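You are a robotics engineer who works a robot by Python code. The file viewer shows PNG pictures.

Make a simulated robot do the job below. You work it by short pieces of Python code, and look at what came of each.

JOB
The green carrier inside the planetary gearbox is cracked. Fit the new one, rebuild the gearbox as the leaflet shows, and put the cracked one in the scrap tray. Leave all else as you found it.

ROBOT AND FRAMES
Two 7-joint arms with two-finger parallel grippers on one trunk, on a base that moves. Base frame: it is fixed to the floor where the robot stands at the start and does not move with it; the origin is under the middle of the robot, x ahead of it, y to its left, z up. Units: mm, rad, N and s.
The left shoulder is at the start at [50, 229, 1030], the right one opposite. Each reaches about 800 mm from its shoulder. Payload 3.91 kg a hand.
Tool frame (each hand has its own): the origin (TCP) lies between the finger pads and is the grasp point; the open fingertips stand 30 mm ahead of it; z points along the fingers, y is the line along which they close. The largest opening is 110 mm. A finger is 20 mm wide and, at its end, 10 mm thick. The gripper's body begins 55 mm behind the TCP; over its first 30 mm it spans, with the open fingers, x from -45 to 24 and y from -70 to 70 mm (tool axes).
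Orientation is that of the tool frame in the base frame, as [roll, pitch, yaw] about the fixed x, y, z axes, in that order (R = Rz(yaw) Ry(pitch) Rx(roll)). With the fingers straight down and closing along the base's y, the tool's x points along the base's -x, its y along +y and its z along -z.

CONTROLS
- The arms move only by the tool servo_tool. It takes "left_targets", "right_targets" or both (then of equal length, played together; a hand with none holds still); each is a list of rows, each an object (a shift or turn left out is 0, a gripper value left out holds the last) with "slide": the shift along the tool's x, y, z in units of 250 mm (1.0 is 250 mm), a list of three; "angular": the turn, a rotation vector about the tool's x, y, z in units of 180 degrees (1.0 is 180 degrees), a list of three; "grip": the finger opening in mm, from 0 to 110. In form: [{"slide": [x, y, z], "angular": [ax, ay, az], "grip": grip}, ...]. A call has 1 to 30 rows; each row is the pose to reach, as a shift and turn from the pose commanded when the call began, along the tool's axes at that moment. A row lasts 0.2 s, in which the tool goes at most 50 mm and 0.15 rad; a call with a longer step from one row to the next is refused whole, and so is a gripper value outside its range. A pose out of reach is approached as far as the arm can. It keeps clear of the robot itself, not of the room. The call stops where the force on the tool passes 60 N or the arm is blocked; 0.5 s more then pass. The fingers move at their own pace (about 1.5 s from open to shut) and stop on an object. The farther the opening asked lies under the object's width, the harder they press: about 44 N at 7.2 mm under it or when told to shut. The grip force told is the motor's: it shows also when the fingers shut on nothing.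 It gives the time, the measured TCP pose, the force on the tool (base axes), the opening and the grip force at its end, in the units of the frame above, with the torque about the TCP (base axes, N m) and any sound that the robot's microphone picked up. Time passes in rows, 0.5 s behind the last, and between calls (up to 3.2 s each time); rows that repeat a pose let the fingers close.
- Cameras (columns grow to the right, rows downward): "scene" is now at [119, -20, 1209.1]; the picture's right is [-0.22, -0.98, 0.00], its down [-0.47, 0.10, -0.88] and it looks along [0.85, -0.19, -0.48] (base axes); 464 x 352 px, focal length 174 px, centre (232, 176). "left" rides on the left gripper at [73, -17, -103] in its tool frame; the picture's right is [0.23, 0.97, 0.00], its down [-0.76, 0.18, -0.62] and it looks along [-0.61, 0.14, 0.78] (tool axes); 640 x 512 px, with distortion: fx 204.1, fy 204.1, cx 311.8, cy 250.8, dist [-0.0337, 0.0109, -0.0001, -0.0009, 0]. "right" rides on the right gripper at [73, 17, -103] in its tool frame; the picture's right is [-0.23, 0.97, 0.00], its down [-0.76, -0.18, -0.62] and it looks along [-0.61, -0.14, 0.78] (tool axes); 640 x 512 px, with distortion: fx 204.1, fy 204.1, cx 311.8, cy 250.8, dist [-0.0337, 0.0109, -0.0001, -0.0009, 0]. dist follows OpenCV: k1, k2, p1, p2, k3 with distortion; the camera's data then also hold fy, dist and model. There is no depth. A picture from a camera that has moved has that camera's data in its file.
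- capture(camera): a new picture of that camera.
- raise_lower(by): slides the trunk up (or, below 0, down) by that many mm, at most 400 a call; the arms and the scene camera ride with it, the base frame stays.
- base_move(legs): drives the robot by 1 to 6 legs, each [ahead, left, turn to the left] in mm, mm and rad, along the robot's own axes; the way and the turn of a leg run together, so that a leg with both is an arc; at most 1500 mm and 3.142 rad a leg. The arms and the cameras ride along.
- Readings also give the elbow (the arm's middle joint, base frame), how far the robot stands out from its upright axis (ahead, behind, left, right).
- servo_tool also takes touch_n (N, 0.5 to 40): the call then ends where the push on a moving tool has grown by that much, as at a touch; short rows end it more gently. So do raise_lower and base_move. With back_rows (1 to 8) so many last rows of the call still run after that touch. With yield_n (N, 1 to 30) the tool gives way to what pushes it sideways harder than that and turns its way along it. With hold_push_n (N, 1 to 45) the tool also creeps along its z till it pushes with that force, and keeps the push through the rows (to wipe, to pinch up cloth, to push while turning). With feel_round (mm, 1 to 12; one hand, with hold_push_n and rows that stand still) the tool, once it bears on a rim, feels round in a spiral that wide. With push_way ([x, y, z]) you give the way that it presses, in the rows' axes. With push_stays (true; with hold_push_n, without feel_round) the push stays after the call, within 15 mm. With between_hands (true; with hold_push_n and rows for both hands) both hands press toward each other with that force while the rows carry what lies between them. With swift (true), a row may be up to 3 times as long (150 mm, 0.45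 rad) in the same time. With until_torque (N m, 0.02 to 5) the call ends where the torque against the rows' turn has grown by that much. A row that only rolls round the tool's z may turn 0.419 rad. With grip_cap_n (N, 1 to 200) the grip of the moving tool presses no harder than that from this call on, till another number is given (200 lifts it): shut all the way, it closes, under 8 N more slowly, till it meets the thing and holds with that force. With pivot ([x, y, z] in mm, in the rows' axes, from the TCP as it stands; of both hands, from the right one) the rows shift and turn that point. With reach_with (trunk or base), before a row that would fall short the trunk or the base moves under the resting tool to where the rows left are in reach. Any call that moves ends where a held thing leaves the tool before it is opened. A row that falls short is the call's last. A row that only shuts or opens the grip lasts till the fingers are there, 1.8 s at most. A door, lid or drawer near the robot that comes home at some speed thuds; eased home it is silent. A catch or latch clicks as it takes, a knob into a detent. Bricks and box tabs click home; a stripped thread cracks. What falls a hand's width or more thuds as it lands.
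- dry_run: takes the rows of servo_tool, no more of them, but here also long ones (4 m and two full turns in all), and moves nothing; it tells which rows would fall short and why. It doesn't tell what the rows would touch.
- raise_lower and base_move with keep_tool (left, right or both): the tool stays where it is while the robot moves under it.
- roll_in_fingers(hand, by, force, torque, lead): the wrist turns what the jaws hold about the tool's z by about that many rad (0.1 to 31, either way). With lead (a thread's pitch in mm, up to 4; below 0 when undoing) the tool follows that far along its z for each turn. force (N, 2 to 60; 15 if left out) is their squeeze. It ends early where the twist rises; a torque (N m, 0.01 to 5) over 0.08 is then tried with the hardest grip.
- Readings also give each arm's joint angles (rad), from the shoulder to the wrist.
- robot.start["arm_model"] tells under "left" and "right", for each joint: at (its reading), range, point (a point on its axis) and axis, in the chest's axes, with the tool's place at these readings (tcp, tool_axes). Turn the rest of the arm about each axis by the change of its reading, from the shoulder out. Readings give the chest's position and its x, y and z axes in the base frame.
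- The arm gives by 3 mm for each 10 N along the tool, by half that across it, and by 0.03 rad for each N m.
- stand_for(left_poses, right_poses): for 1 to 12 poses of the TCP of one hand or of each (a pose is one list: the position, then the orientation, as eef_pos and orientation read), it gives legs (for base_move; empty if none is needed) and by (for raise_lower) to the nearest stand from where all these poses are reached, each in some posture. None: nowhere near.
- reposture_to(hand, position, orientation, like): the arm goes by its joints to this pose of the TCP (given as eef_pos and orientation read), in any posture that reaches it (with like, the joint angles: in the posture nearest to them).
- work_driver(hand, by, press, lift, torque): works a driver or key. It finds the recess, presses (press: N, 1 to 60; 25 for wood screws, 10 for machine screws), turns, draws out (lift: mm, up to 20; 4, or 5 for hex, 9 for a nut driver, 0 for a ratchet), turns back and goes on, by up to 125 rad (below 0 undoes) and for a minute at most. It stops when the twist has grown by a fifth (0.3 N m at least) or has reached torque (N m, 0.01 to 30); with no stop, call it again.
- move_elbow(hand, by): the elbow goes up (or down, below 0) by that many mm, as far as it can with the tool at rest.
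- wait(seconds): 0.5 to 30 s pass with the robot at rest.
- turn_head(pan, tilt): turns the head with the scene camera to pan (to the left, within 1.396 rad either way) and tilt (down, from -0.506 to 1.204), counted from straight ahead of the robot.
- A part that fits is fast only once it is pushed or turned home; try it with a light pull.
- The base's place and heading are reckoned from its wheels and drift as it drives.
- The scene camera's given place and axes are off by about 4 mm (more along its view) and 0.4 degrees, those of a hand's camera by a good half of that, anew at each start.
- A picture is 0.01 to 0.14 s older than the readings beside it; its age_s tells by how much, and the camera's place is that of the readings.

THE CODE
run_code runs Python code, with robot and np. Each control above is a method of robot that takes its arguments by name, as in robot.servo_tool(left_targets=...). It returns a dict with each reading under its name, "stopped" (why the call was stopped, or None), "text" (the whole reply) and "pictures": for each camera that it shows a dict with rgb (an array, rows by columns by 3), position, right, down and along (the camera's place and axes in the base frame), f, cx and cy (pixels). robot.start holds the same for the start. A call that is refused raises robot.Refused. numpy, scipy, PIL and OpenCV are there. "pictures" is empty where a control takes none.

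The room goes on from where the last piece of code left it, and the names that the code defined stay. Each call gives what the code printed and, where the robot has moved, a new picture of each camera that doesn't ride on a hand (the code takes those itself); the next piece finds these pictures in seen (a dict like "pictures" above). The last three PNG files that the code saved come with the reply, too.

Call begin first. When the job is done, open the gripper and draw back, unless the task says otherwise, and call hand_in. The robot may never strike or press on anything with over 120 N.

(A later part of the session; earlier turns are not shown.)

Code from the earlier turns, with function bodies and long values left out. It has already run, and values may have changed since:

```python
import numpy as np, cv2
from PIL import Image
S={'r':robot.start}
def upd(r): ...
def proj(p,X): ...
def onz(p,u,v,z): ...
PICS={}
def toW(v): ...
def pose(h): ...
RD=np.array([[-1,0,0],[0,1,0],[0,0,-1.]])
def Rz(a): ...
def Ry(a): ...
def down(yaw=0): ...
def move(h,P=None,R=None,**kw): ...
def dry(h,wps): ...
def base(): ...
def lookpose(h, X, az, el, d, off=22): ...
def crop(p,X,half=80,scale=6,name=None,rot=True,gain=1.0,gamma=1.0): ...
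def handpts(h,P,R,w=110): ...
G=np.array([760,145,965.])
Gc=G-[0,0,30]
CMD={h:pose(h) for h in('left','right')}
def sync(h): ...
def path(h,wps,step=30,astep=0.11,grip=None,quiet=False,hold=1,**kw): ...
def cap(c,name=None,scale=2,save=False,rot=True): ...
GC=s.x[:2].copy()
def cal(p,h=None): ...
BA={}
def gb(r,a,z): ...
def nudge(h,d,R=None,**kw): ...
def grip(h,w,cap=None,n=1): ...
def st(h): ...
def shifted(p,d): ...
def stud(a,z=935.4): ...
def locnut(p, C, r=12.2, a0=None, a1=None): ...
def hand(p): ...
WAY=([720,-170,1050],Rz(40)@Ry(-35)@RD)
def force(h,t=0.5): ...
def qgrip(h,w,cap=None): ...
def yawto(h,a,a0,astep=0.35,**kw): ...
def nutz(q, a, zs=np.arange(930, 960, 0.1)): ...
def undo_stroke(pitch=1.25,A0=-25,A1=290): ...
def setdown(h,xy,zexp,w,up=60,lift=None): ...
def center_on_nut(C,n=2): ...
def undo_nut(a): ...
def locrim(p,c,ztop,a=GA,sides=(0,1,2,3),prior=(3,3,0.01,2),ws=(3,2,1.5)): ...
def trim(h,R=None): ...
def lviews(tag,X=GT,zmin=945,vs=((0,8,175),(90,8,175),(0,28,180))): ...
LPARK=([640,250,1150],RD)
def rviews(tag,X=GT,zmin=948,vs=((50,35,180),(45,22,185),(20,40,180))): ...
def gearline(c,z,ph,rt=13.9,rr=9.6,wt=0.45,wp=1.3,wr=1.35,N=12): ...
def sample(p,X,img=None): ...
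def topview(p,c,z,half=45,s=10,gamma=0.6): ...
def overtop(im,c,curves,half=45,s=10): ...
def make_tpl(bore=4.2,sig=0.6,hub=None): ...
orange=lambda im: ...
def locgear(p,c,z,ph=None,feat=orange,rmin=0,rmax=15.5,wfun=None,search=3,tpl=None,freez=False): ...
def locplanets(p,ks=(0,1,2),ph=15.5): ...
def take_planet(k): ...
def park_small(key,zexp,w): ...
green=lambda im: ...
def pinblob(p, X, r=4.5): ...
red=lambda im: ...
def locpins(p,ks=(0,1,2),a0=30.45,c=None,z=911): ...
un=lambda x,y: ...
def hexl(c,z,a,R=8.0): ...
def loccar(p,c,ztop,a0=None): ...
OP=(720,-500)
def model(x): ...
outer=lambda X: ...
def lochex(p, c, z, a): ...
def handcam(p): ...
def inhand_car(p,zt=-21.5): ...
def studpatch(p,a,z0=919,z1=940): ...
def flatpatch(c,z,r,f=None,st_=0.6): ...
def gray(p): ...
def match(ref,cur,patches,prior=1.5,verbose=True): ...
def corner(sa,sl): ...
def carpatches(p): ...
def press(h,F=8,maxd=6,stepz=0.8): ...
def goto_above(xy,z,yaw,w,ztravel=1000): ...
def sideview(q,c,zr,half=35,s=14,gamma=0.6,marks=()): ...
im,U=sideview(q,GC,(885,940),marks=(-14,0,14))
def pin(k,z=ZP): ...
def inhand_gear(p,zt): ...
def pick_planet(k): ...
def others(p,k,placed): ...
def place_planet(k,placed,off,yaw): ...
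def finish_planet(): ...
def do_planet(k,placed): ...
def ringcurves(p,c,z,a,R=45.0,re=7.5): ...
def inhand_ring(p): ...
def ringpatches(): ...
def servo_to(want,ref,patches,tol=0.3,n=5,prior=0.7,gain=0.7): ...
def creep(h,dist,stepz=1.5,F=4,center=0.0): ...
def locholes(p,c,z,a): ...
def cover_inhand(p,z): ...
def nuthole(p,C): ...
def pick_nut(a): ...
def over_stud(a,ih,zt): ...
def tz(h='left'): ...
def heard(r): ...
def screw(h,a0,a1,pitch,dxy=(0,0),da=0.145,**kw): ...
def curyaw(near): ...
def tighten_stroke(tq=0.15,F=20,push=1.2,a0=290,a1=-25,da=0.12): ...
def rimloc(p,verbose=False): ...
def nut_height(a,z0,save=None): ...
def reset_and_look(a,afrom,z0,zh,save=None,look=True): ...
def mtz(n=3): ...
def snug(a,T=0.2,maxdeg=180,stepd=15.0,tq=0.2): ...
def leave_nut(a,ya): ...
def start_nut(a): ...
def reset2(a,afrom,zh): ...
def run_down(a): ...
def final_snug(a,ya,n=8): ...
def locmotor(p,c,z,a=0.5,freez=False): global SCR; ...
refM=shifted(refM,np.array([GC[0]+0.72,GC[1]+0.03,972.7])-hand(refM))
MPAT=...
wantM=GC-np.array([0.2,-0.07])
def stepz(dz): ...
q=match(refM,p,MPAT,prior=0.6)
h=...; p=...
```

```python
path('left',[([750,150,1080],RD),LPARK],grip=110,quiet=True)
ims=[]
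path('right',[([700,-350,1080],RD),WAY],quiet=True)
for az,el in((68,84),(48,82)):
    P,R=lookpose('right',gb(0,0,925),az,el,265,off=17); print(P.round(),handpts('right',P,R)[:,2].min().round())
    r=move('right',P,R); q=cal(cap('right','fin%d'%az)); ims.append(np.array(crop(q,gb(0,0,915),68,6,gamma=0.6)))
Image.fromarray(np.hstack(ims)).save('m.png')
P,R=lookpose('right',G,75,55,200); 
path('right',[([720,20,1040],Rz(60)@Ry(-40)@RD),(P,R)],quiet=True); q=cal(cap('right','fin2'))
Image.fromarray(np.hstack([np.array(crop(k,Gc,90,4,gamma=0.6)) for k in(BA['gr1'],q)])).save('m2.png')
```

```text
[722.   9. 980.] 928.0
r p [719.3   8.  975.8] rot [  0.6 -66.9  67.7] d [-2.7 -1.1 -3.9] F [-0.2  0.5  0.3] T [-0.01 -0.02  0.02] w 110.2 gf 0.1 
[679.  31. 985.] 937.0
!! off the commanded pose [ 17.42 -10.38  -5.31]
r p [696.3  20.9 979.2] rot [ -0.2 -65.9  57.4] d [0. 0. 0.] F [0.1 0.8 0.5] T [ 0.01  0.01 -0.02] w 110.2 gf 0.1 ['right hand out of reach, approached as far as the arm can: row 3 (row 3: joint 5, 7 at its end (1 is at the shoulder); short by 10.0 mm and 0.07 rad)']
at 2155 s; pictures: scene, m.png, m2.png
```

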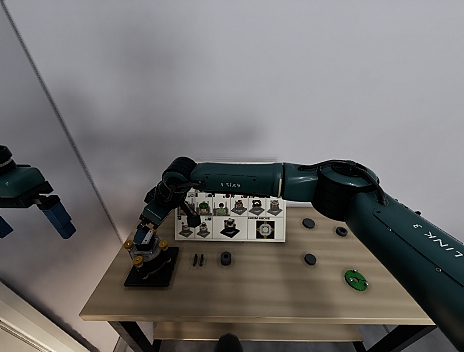

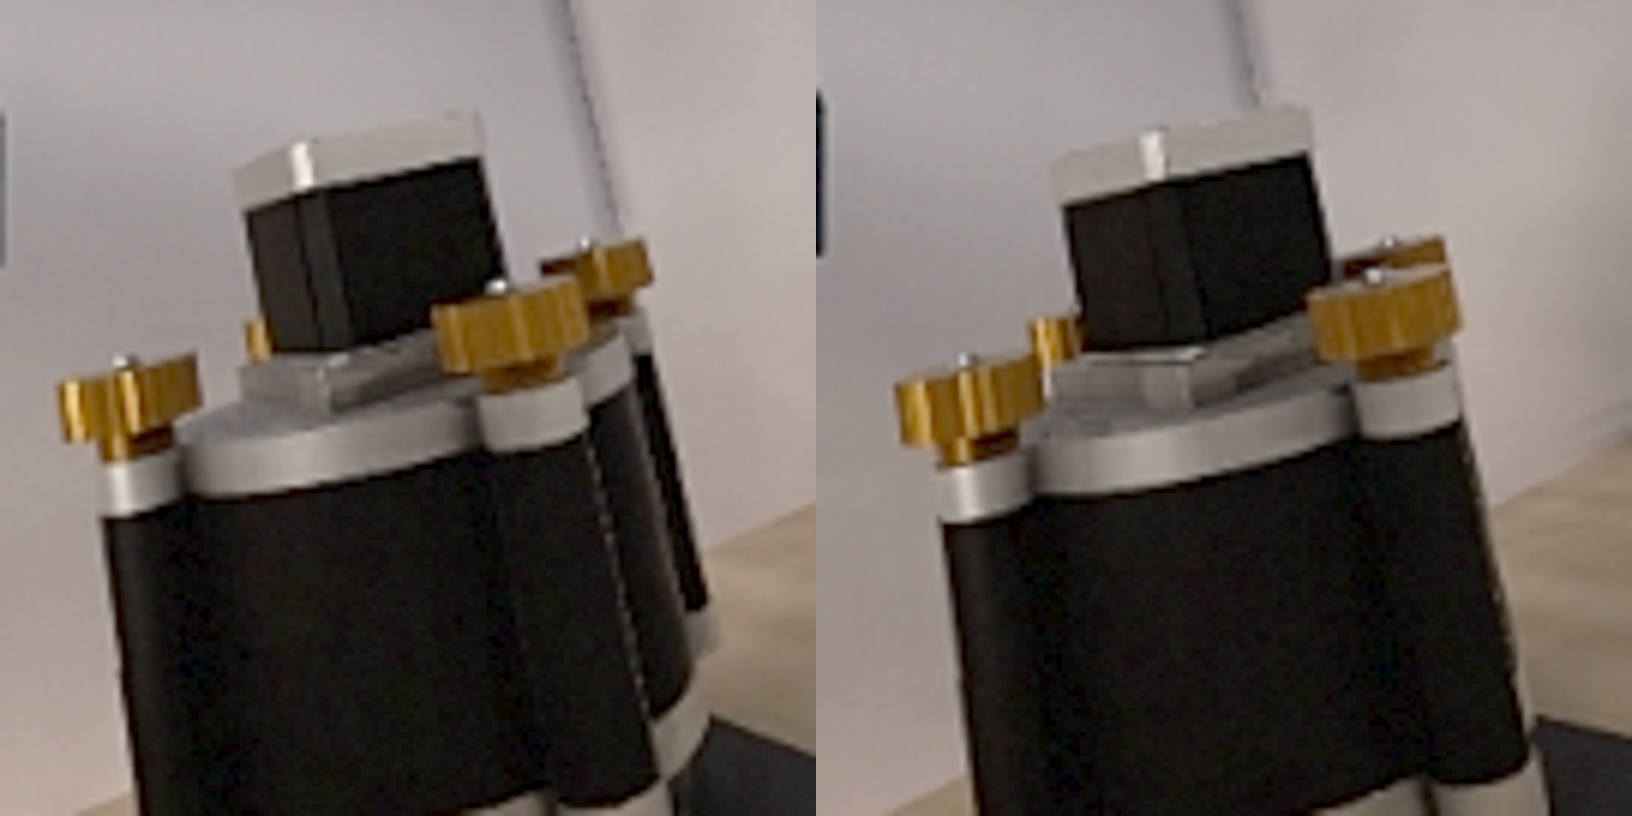

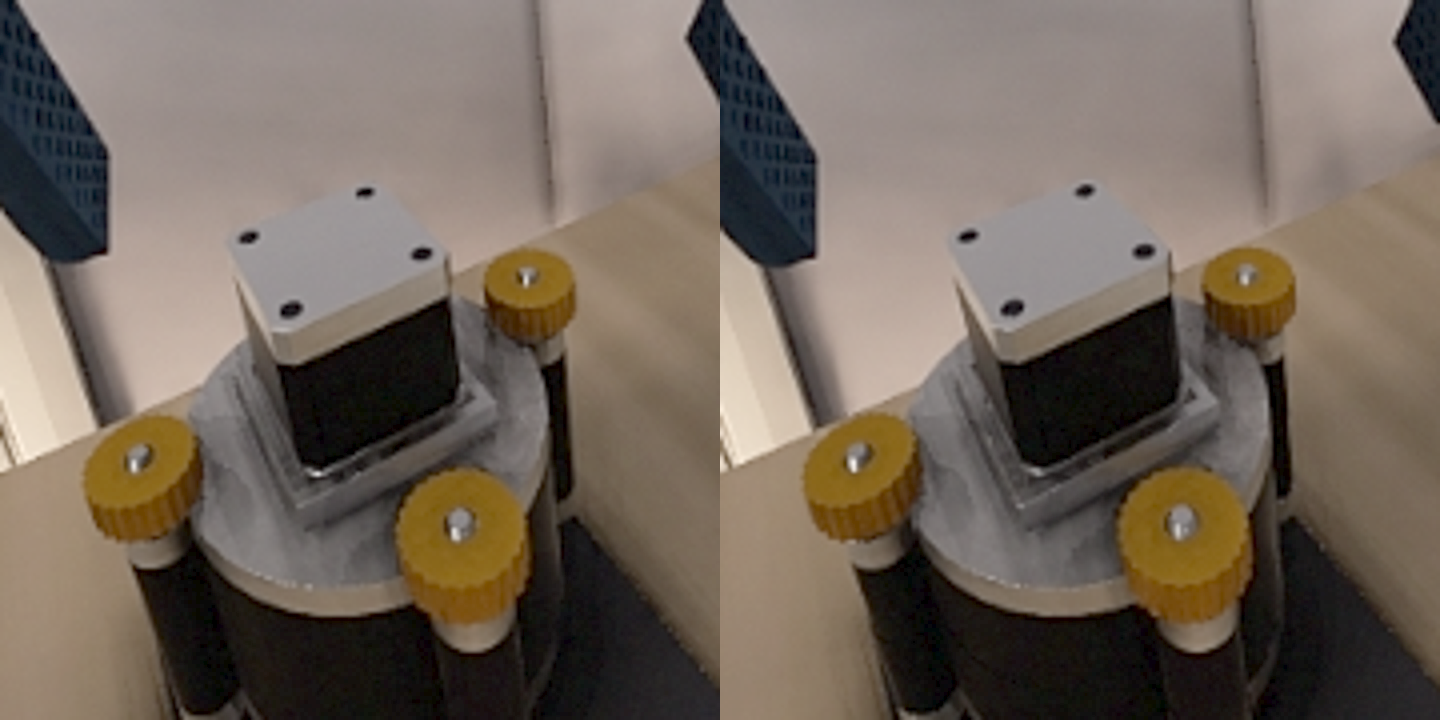

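```python
path('right',[([730,0,1070],Rz(50)@Ry(-30)@RD),([720,-170,1060],Rz(20)@Ry(-10)@RD),([OP[0],OP[1],1000],RD)],quiet=True)
move('right',[OP[0],OP[1],890],step=12,grip=76,quiet=True); trim('right')
c=OP
for dz in(-15,-8):
    q=cal(cap('right','t')); cc,xx=loccar(q,c,827); c=xx; e=xx-hand(q)[:2]; print(e,hand(q)); assert np.linalg.norm(e)<10
    nudge('right',[e[0]*0.9,e[1]*0.9,dz],quiet=True)
crop(q,[*c,827],70,6,'m',gamma=0.7)
r=nudge('right',[0,0,-26],step=1,touch_n=3); assert r['stopped']
nudge('right',[0,0,1.2],quiet=True); grip('right',0,cap=25)
nudge('right',[0,0,130],step=10)
upd(robot.turn_head(pan=-1.3,tilt=0.7)); cap('scene','m2',2,save=True);
upd(robot.turn_head(pan=-0.3,tilt=0.6));
```

```text
!! off the commanded pose [-9.73 -1.41 -2.3 ]
disc [ 718.41 -499.44] pins [ 718.4  -499.74] r [24.1  23.9  24.68] ang [106.34 104.48 105.  ]
[7.92 1.45] [ 710.49 -500.89  886.58]
disc [ 717.74 -498.96] pins [ 717.84 -499.18] r [23.91 23.69 24.3 ] ang [106.14 104.74 104.99]
[ 0.65 -0.05] [ 717.09 -498.91  871.33]
r p [ 717.2 -498.7  850.4] rot [ 0.1  0.2 -0.5] d [-0.8  1.4  0. ] F [-0.5  0.8  0.4] T [-0.03  0.03  0.  ] w 76.7 gf 0.2 ['stopped in row 16 (right hand) TOUCH']
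r p [ 717.3 -499.3  851.2] rot [ 0.1  0.2 -0.5] d [-0.7  0.9 -0.4] F [-1.2  0.3  0.2] T [-0.    0.02 -0.01] w 57.3 gf 25.8 
r p [ 717.1 -500.9  982.2] rot [ 0.1  0.2 -0.5] d [-0.8 -0.7  0.6] F [-0.1 -0.1 -1.3] T [ 0.01 -0.    0.01] w 57.3 gf 25.4
at 2178 s; pictures: scene, m.png, m2.png
```

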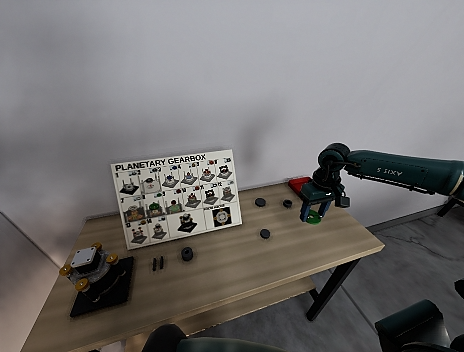

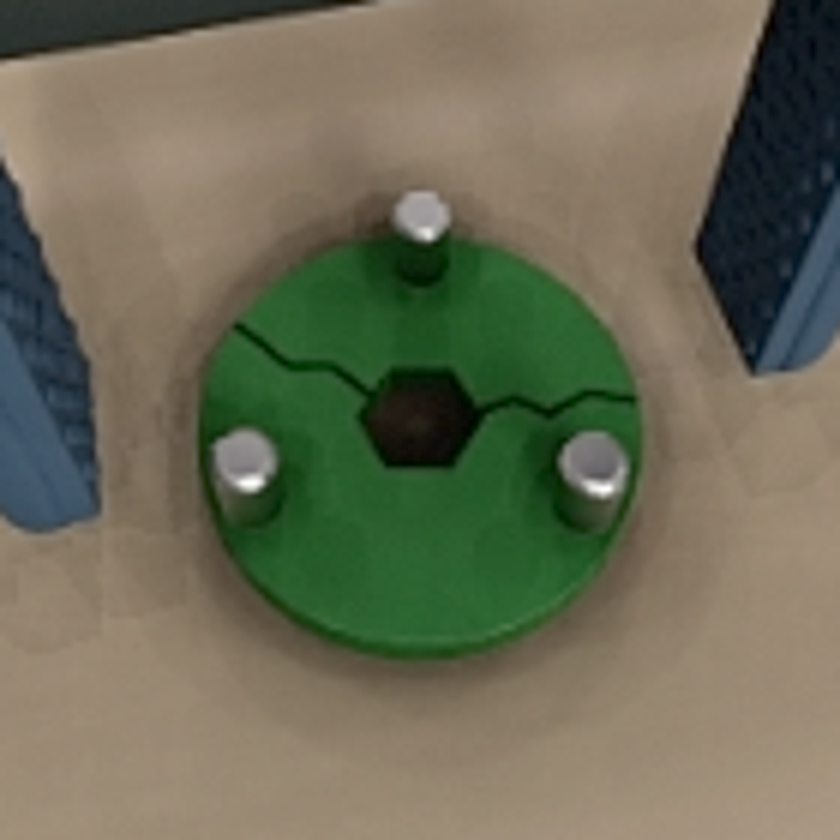

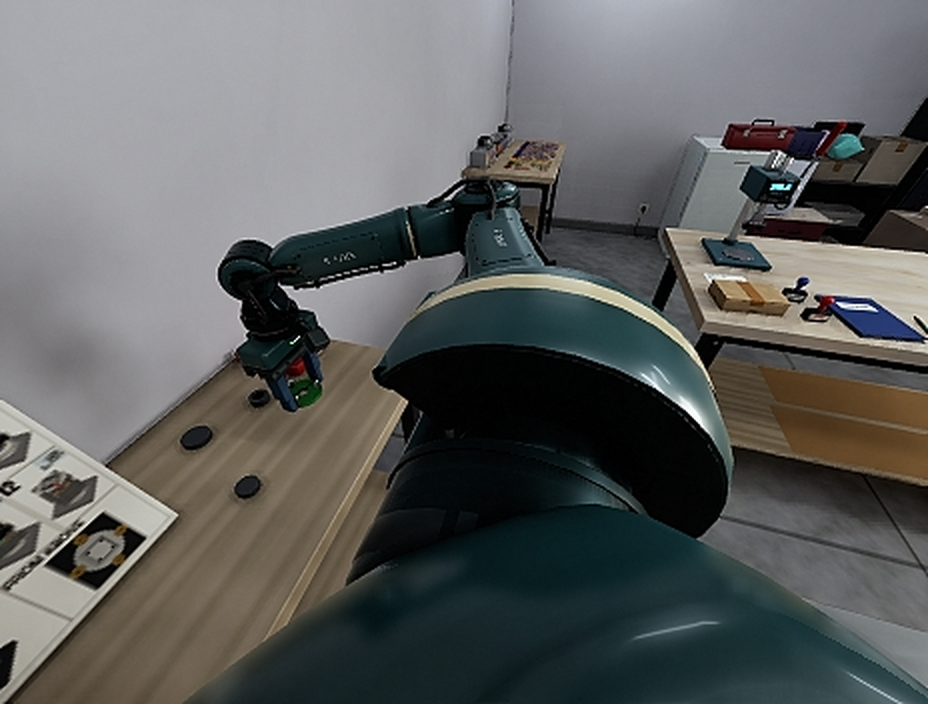

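```python
import inspect
print(pose('right')); print(pose('left')); print(base())
print(S['r']['text'][:2500])
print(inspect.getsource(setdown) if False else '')
r = robot.turn_head(pan=-1.2, tilt=0.75); upd(r)
p = cap('scene','rightlook')
```

```text
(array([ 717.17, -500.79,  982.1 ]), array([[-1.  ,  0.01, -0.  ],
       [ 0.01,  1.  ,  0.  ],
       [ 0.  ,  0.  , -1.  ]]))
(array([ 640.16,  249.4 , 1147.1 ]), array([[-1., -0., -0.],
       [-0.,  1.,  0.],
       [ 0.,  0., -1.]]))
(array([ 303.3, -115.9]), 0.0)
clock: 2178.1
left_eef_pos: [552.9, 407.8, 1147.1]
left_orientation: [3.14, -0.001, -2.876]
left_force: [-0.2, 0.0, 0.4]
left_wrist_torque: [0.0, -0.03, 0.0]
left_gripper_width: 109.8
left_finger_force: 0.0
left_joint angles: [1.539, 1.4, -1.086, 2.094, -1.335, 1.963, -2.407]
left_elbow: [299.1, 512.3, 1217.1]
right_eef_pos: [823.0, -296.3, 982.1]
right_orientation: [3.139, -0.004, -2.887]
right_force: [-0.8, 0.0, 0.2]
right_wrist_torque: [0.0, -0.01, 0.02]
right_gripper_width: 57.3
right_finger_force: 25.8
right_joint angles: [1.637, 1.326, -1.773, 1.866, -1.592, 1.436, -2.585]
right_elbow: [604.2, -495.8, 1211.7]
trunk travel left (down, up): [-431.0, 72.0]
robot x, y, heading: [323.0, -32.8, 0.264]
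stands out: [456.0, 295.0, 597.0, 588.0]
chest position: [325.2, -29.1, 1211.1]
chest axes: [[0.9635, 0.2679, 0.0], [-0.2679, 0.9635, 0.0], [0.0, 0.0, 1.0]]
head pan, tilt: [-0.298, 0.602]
at 2180 s; pictures: scene
```

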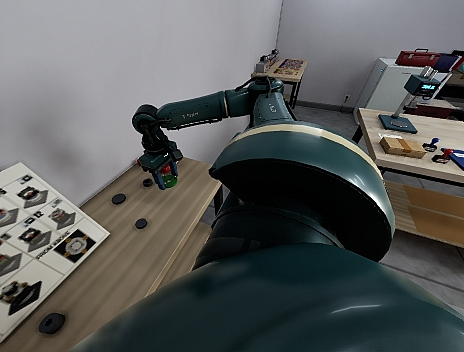

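```python
import inspect
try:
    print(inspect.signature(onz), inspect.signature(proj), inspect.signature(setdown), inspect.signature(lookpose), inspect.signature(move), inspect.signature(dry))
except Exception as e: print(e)
for z in (700,800,900):
    print(z,[np.round(onz(p,px,z)) for px in [(357,108),(377,163),(463,180)]])
print('floor', [np.round(onz(p,px,0)) for px in [(395,230),(463,270),(385,265)]])
from PIL import Image
im=Image.fromarray(p['rgb']).resize((1392,1056),Image.LANCZOS); im.save('big.png')
```

```text
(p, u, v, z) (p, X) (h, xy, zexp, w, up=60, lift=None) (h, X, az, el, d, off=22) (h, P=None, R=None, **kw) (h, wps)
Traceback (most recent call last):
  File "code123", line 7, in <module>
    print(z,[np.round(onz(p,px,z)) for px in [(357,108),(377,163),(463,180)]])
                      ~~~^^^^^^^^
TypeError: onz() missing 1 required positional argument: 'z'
at 2180 s; pictures: none, as the robot has not moved
```

```python
for z in (700,800,900):
    print(z,[np.round(onz(p,*px,z)) for px in [(357,108),(377,163),(463,180)]])
print('floor', [np.round(onz(p,*px,0)) for px in [(395,230),(463,270),(385,265)]])
from PIL import Image
im=Image.fromarray(p['rgb']).resize((1392,1056),Image.LANCZOS); im.save('big.png')
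```

```text
700 [array([ -142., -2211.,   700.]), array([ -153., -1295.,   700.]), array([ -564., -1298.,   700.])]
800 [array([  -66., -1909.,   800.]), array([  -75., -1130.,   800.]), array([ -424., -1132.,   800.])]
900 [array([   10., -1606.,   900.]), array([   2., -965.,  900.]), array([-285., -966.,  900.])]
floor [array([ -658., -1440.,     0.]), array([-1033., -1243.,     0.]), array([ -511., -1073.,     0.])]
at 2180 s; pictures: big.png
```

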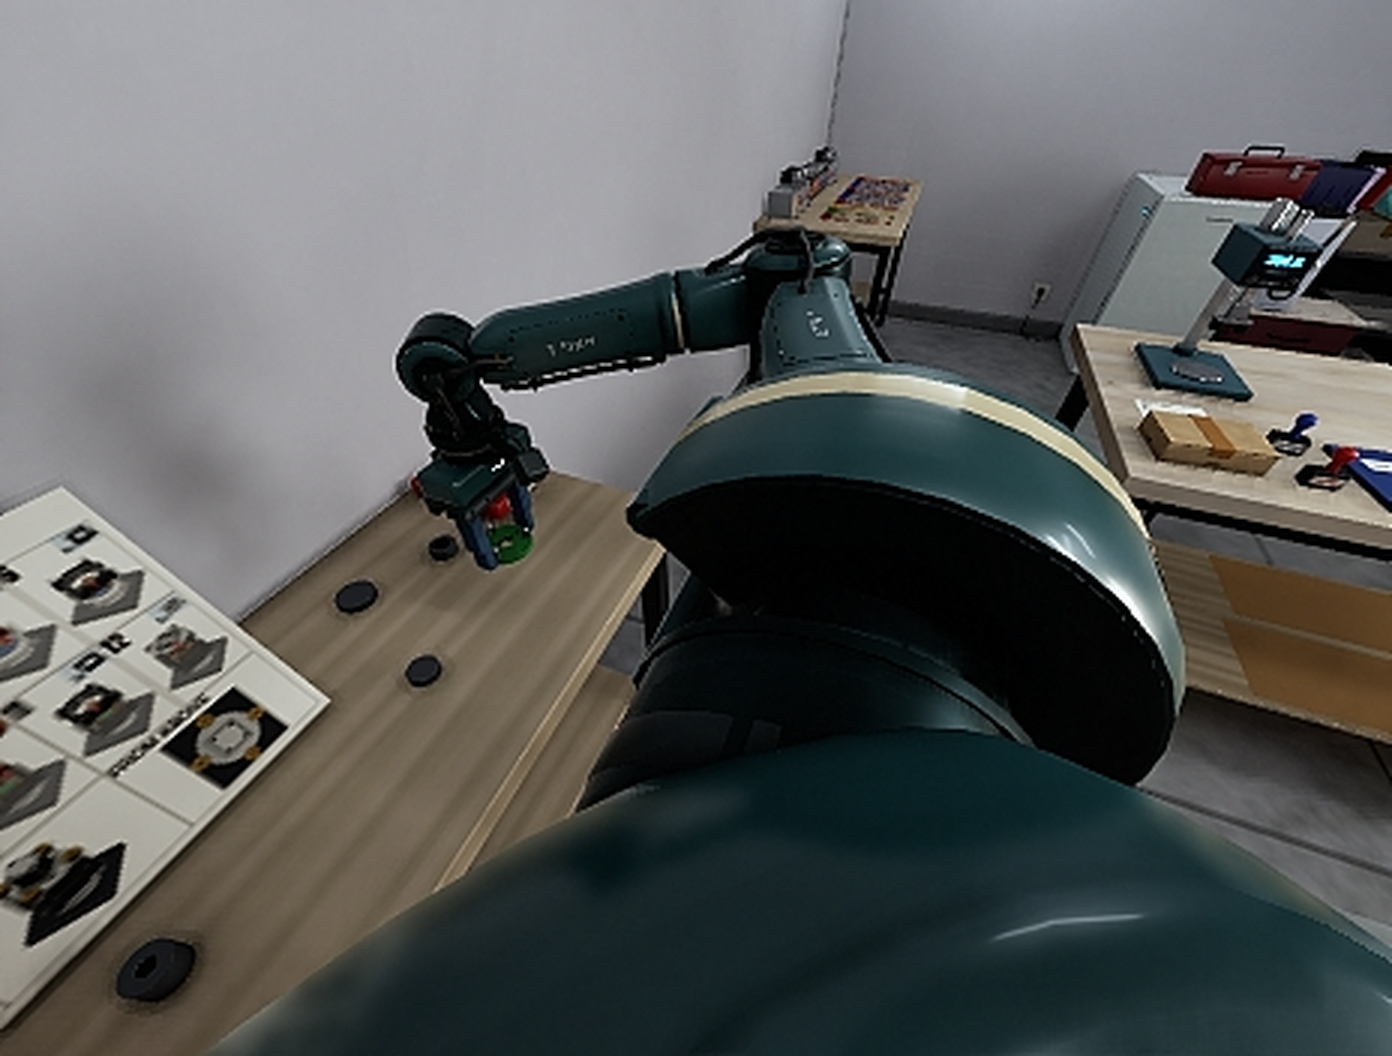

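```python
r = robot.turn_head(pan=-0.3, tilt=0.6); upd(r)
r = robot.base_move(legs=[[0,-280,0]]); upd(r)
print(r['stopped']); print(r['text'][:1500])
sync('left'); sync('right')
print(base(), pose('right')[0], pose('left')[0])
pr = cap('right','tray_r1')
```

```text
None
clock: 2184.4
left_eef_pos: [625.3, 134.4, 1146.5]
left_orientation: [-3.141, 0.001, -2.873]
left_force: [0.4, 0.1, 0.4]
left_wrist_torque: [-0.02, -0.01, 0.03]
left_gripper_width: 109.8
left_finger_force: 0.1
left_joint angles: [1.539, 1.4, -1.086, 2.094, -1.335, 1.963, -2.407]
left_elbow: [371.5, 242.5, 1218.2]
right_eef_pos: [897.5, -566.8, 981.9]
right_orientation: [3.141, -0.005, -2.886]
right_force: [-0.6, 0.1, -0.1]
right_wrist_torque: [-0.03, 0.01, 0.02]
right_gripper_width: 57.3
right_finger_force: 25.9
right_joint angles: [1.637, 1.326, -1.773, 1.866, -1.592, 1.436, -2.585]
right_elbow: [680.9, -770.1, 1212.5]
trunk travel left (down, up): [-431.0, 72.0]
robot x, y, heading: [397.7, -305.0, 0.273]
stands out: [456.0, 295.0, 597.0, 587.0]
chest position: [399.6, -301.9, 1209.2]
chest axes: [[0.9626, 0.271, 0.0], [-0.271, 0.9626, -0.0006], [-0.0001, 0.0006, 1.0]]
head pan, tilt: [-0.298, 0.602]
(array([ 304.3, -398.2]), 0.009) [ 718.5  -781.36  981.9 ] [ 638.71  -33.42 1146.5 ]
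at 2184 s; pictures: scene
```

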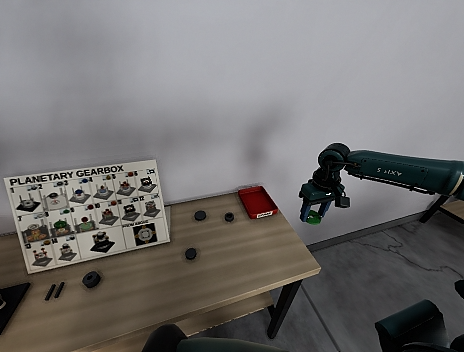

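```python
ps = cap('scene','tray_s1',save=False)
for px in [(237,190),(262,186),(278,210),(250,218)]:
    print(np.round(onz(ps,*px,851)))
print(dry('right',[([850,-696,982],RD),([935,-696,982],RD),([935,-696,854],RD)]))
```

```text
[1041. -630.  851.]
[1035. -759.  851.]
[ 865. -755.  851.]
[ 858. -626.  851.]
every row is in reach
{'stopped': None, 'text': 'every row is in reach', 'every row is in reach': '', 'pictures': {}}
at 2184 s; pictures: scene
```

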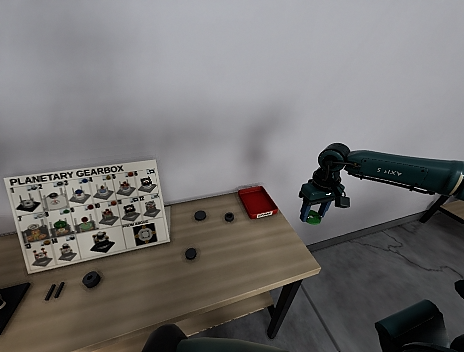

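```python
path('right',[([850,-696,982],RD),([938,-694,970],RD)])
print(pose('right')[0])
pr = cap('right','tray_r2')
```

```text
r p [ 938.9 -693.1  969.2] rot [0.1 0.  0.1] d [ 0.9  0.9 -0.8] F [-0.1 -0.6 -0.8] T [-0.01 -0.02 -0.02] w 57.3 gf 26.0 
[ 938.87 -693.1   969.2 ]
at 2187 s; pictures: scene
```

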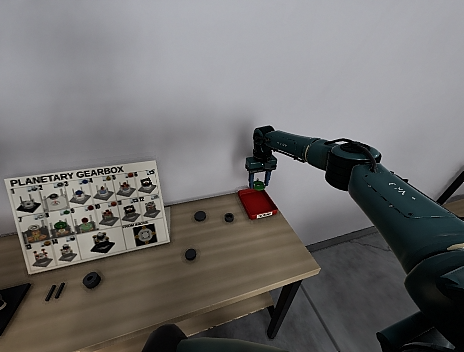

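```python
from PIL import Image, ImageDraw
im=Image.fromarray(pr['rgb']).resize((1280,1024),Image.LANCZOS)
d=ImageDraw.Draw(im)
pts=[(871,-757,851),(871,-635,851),(1030,-635,851),(1030,-757,851),(938,-694,822)]
for X in pts:
    u,v=np.ravel(proj(pr,np.array(X,float)))[:2]
    d.ellipse([2*u-4,2*v-4,2*u+4,2*v+4],outline=(0,255,255))
im.save('ov.png')
```

```text
at 2187 s; pictures: ov.png
```

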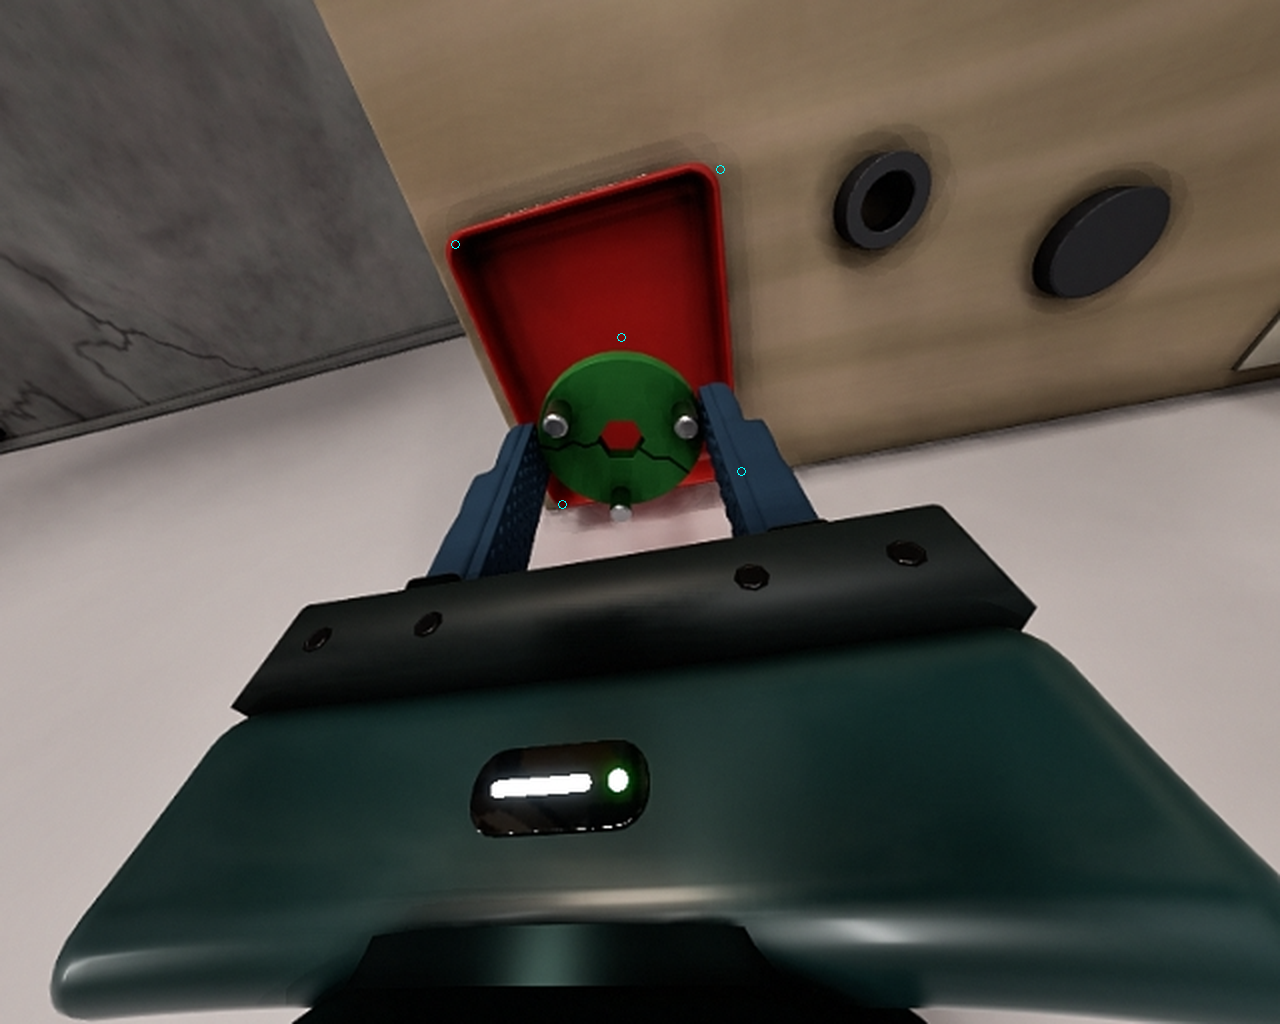

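```python
for px in [(448/2,238/2),(714/2,160/2)]:
    print(np.round(onz(pr,*px,851)))
setdown('right',(940,-699),856,66,up=90)
print(pose('right')[0]); print(S['r']['text'][-400:])
pr = cap('right','tray_r3')
```

```text
[ 868. -759.  851.]
[ 867. -637.  851.]
r p [ 936.2 -699.2  858.6] rot [-0.1 -0.4 -0.4] d [-3.8 -0.2  8.6] F [-0.2 -0.4 -0.7] T [-0.01  0.01 -0.04] w 57.3 gf 26.0 
NO TOUCH
[ 936.18 -699.22  858.6 ]
, -1.506, 1.274, -3.0]
right_elbow: [809.9, -521.3, 1132.3]
right joints allow a turn about the tool's z of: [5.934, 0.0]
trunk travel left (down, up): [-431.0, 72.0]
robot x, y, heading: [397.8, -305.2, 0.273]
stands out: [671.0, 295.0, 596.0, 379.0]
chest position: [399.4, -302.9, 1206.8]
chest axes: [[0.9626, 0.2709, 0.0], [-0.2709, 0.9626, 0.0], [0.0, 0.0, 1.0]]
head pan, tilt: [-0.298, 0.602]
at 2193 s; pictures: scene
```

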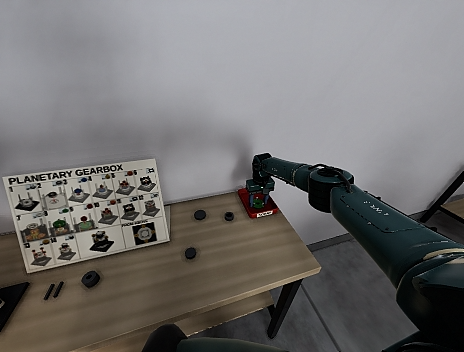

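```python
print(S['r']['text'])
sync('right')
P=pose('right')[0]
for X,y in [([925,-699,848],0),([925,-699,848],-8),([915,-699,848],-8)]:
    print(X,y); dry('right',[([X[0],X[1],P[2]+3],down(y)),(X,down(y))])
im=Image.fromarray(pr['rgb']).resize((1280,1024),Image.LANCZOS); im.save('ov.png')
```

```text
taken
[925, -699, 848] 0
every row is in reach
[925, -699, 848] -8
every row is in reach
[915, -699, 848] -8
every row is in reach
at 2193 s; pictures: scene, ov.png
```

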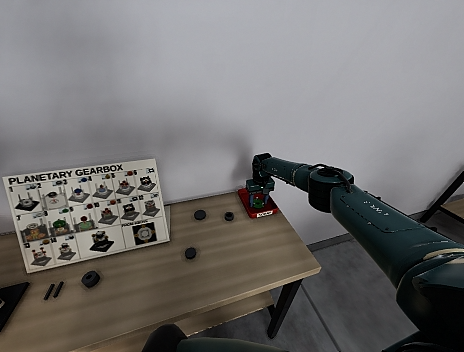

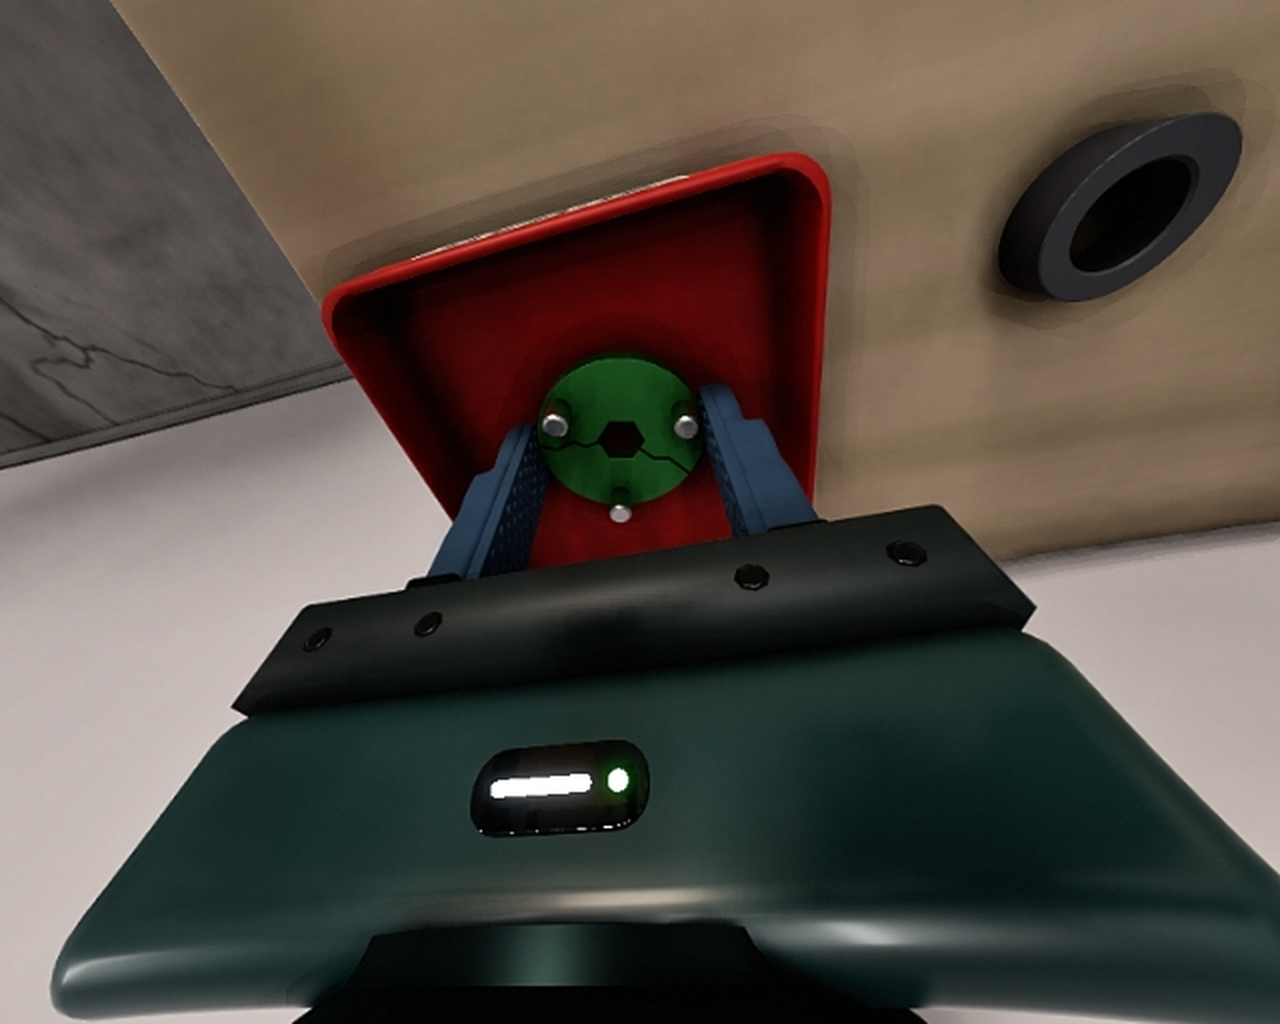

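```python
path('right',[([928,-699,864],down(-8))])
r=nudge('right',[0,0,-16],step=2,touch_n=4)
print(S['r']['stopped'], pose('right')[0], force('right'))
```

```text
r p [ 929.9 -697.2  863.1] rot [ 0.1  0.1 -7.7] d [ 1.9  1.8 -0.9] F [ 0.9 -0.5 -1.4] T [0.02 0.01 0.01] w 57.3 gf 25.6 
r p [ 931.  -697.5  855.3] rot [ 0.1  0.1 -7.6] d [3.  1.5 0. ] F [ 0.9 -0.1 -0.3] T [0.01 0.02 0.  ] w 57.3 gf 25.6 ['stopped in row 6 (right hand) TOUCH']
stopped in row 6 (right hand): the force on the tool changed by as much as was asked; the commanded pose now lies on the row's line, as far along as the tool got [ 931.04 -697.52  855.3 ] [0.11 0.24 0.11]
at 2197 s; pictures: scene
```

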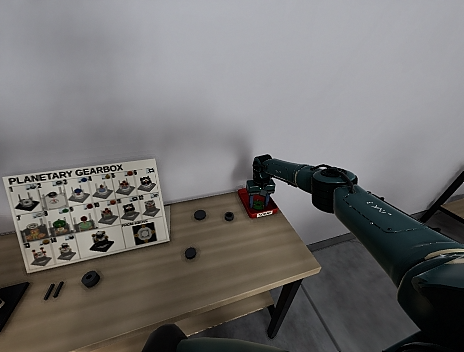

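```python
grip('right',66)
nudge('right',[0,0,20],step=5)
nudge('right',[0,0,80],step=20)
pr = cap('right','tray_r4',save=False)
im=Image.fromarray(pr['rgb']).resize((1280,1024),Image.LANCZOS); im.save('ov.png')
```

```text
r p [ 931.  -697.7  855.3] rot [ 0.1  0.1 -7.7] d [3.  1.3 0. ] F [ 0.1  0.5 -0.5] T [0.   0.01 0.03] w 66.1 gf 0.2 
r p [ 931.9 -698.6  874.6] rot [ 0.1  0.1 -7.7] d [ 3.9  0.4 -0.7] F [-0.4  0.   0.8] T [-0.01  0.03  0.01] w 66.1 gf 0.1 
r p [ 930.9 -697.6  956.2] rot [ 0.1  0.  -7.7] d [2.9 1.4 0.9] F [0.7 0.6 0.3] T [ 0.01  0.02 -0.03] w 66.1 gf 0.0
at 2200 s; pictures: scene, ov.png
```

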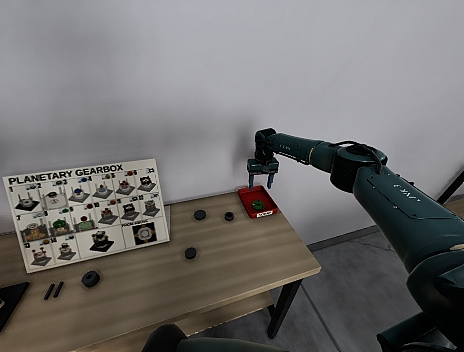

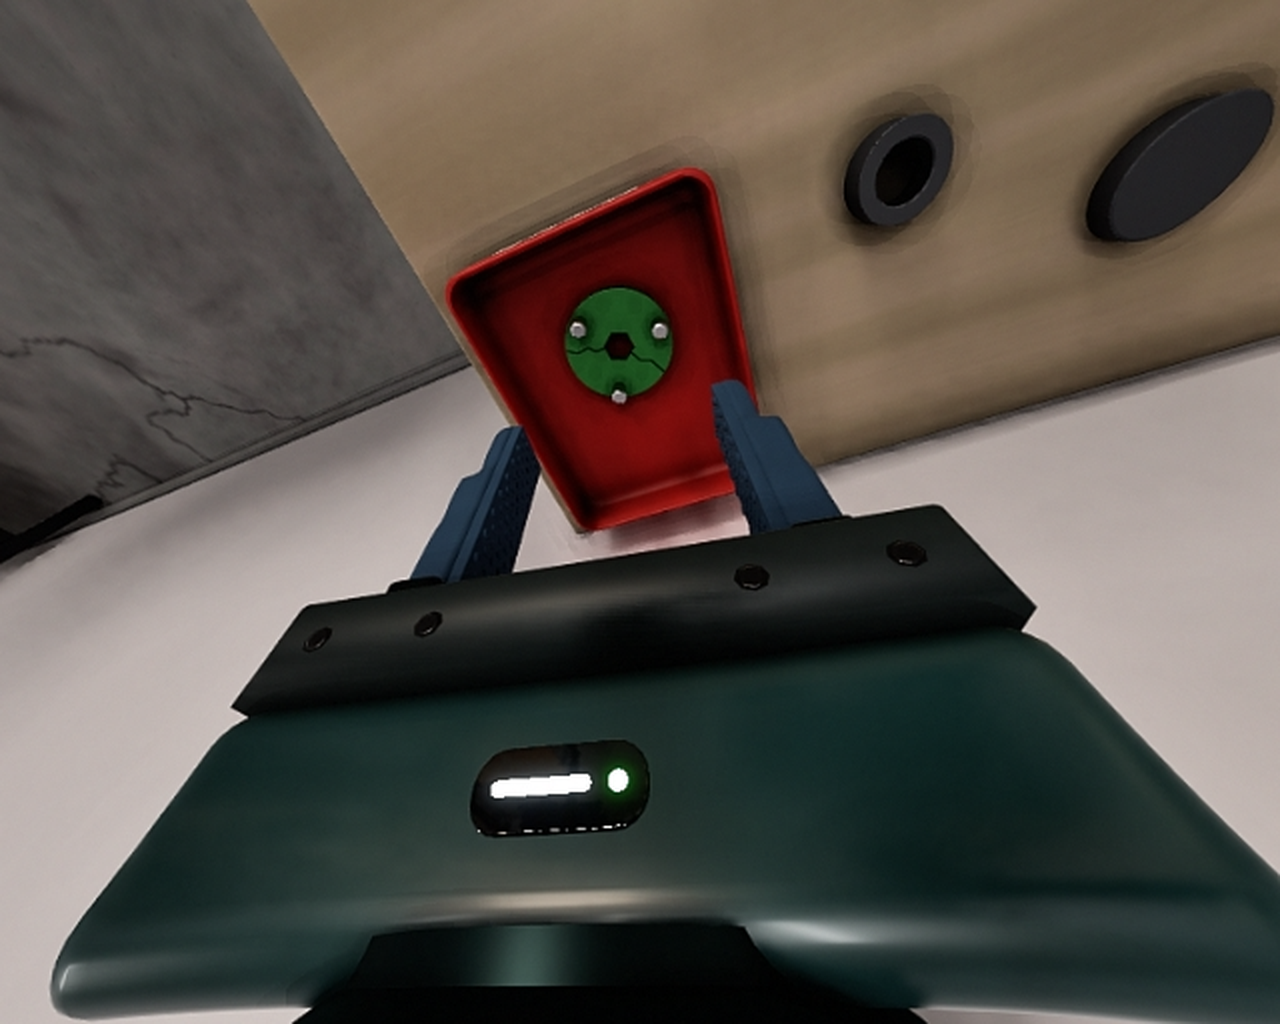

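```python
path('right',[([860,-720,1020],down(-8)),([660,-780,1110],down(-8))],grip=110)
r = robot.base_move(legs=[[-60,400,0]]); upd(r); print(r['stopped'])
sync('left'); sync('right')
print(base(), pose('right')[0], pose('left')[0])
r = robot.turn_head(pan=0.0, tilt=0.55); upd(r)
ps=cap('scene','final_s',save=False)
a=Image.fromarray(ps['rgb']).resize((1392,1056),Image.LANCZOS); a.save('final_scene.png')
st=robot.start['pictures']['scene']['rgb'] if 'scene' in robot.start.get('pictures',{}) else None
if st is not None: Image.fromarray(st).resize((1392,1056),Image.LANCZOS).save('start_scene.png')
print(list(PICS.keys()))
```

```text
r p [ 665.  -780.3 1110.8] rot [ 0.1  0.1 -7.6] d [ 5.  -0.3  0.8] F [ 0.2  0.  -0.2] T [-0.03 -0.01  0.05] w 109.8 gf 0.1 
stopped in leg 1: the robot was blocked (the scanner: something stands in an arm's way); the commanded pose is now the measured one
(array([251.7, -68.9]), 0.018) [ 615.26 -450.87 1109.2 ] [ 586.19  296.92 1147.4 ]
['L0', 'R0', 'sc_0', 'sc_1', 'sc_2', 'sc', 'lf0', 'lf1', 'lf2', 'lf3', 'lf4', 'lf5', 'lf6', 'g0', 'g1', 'n0', 'n1', 'n2', 'n3', 'n4', 'n5', 'n6', 'n7', 'gr0', 'gr1', 'gr2', 'gr3', 'gr4', 'gl0', 'gl1', 'gl2', 'gl3', 'gl4', 'gl5', 'gl6', 'gl7', 'gl8', 'gl9', 'gl10', 'gl11', 'gl12', 'gl13', 'gl14', 'gl15', 'gl16', 't0', 't1', 't2', 't3', 't4', 't5', 't6', 't7', 't8', 't9', 't10', 't11', 't12', 't13', 't14', 'tt', 'mr0', 'mr1', 'mr2', 't', 'motor_grasp', 'motor_hand', 'motor_park', 'top0', 'o0', 'o1', 'o110', 'o290', 'o2', 'nutR_hand', 'cov0', 'cov_grasp', 'cov_up', 'openl0', 'openl1', 'openl2', 'openr0', 'openr1', 'openr2', 'ring0', 'ring_grasp', 'ring_up0', 'ring_up1', 'ring_up2', 'ring_park', 'side0', 'noringr0', 'pl0_grasp', 'pl0_up', 'park_0', 'pl1_grasp', 'pl1_up', 'park_1', 'pl2_grasp', 'pl2_up', 'park_2',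 'sunl0', 'sunl1', 'sunl2', 'sun_grasp', 'sun_up', 'park_sun', 'carl0', 'carl1', 'car_grasp', 'car_up', 'tray0', 'tray1', 'hexl0', 'hexl1', 'hexl2', 'hexr0', 'new_up', 'newcarl0', 'newcarl1', 'sun2', 'ob', 'sunBl0', 'sunBl1', 'plh0', 'plh1', 'plh2', 'stage2l0', 'stage2l1', 'ringp', 'ring_h', 'stage2c', 'chkr0', 'cov_h', 'cov1', 'motor_h', 'final_l', 'fin68', 'fin48', 'fin2', 'm2', 'rightlook', 'tray_r1', 'tray_s1', 'tray_r2', 'tray_r3', 'tray_r4', 'final_s']
at 2212 s; pictures: scene, final_scene.png, start_scene.png
```

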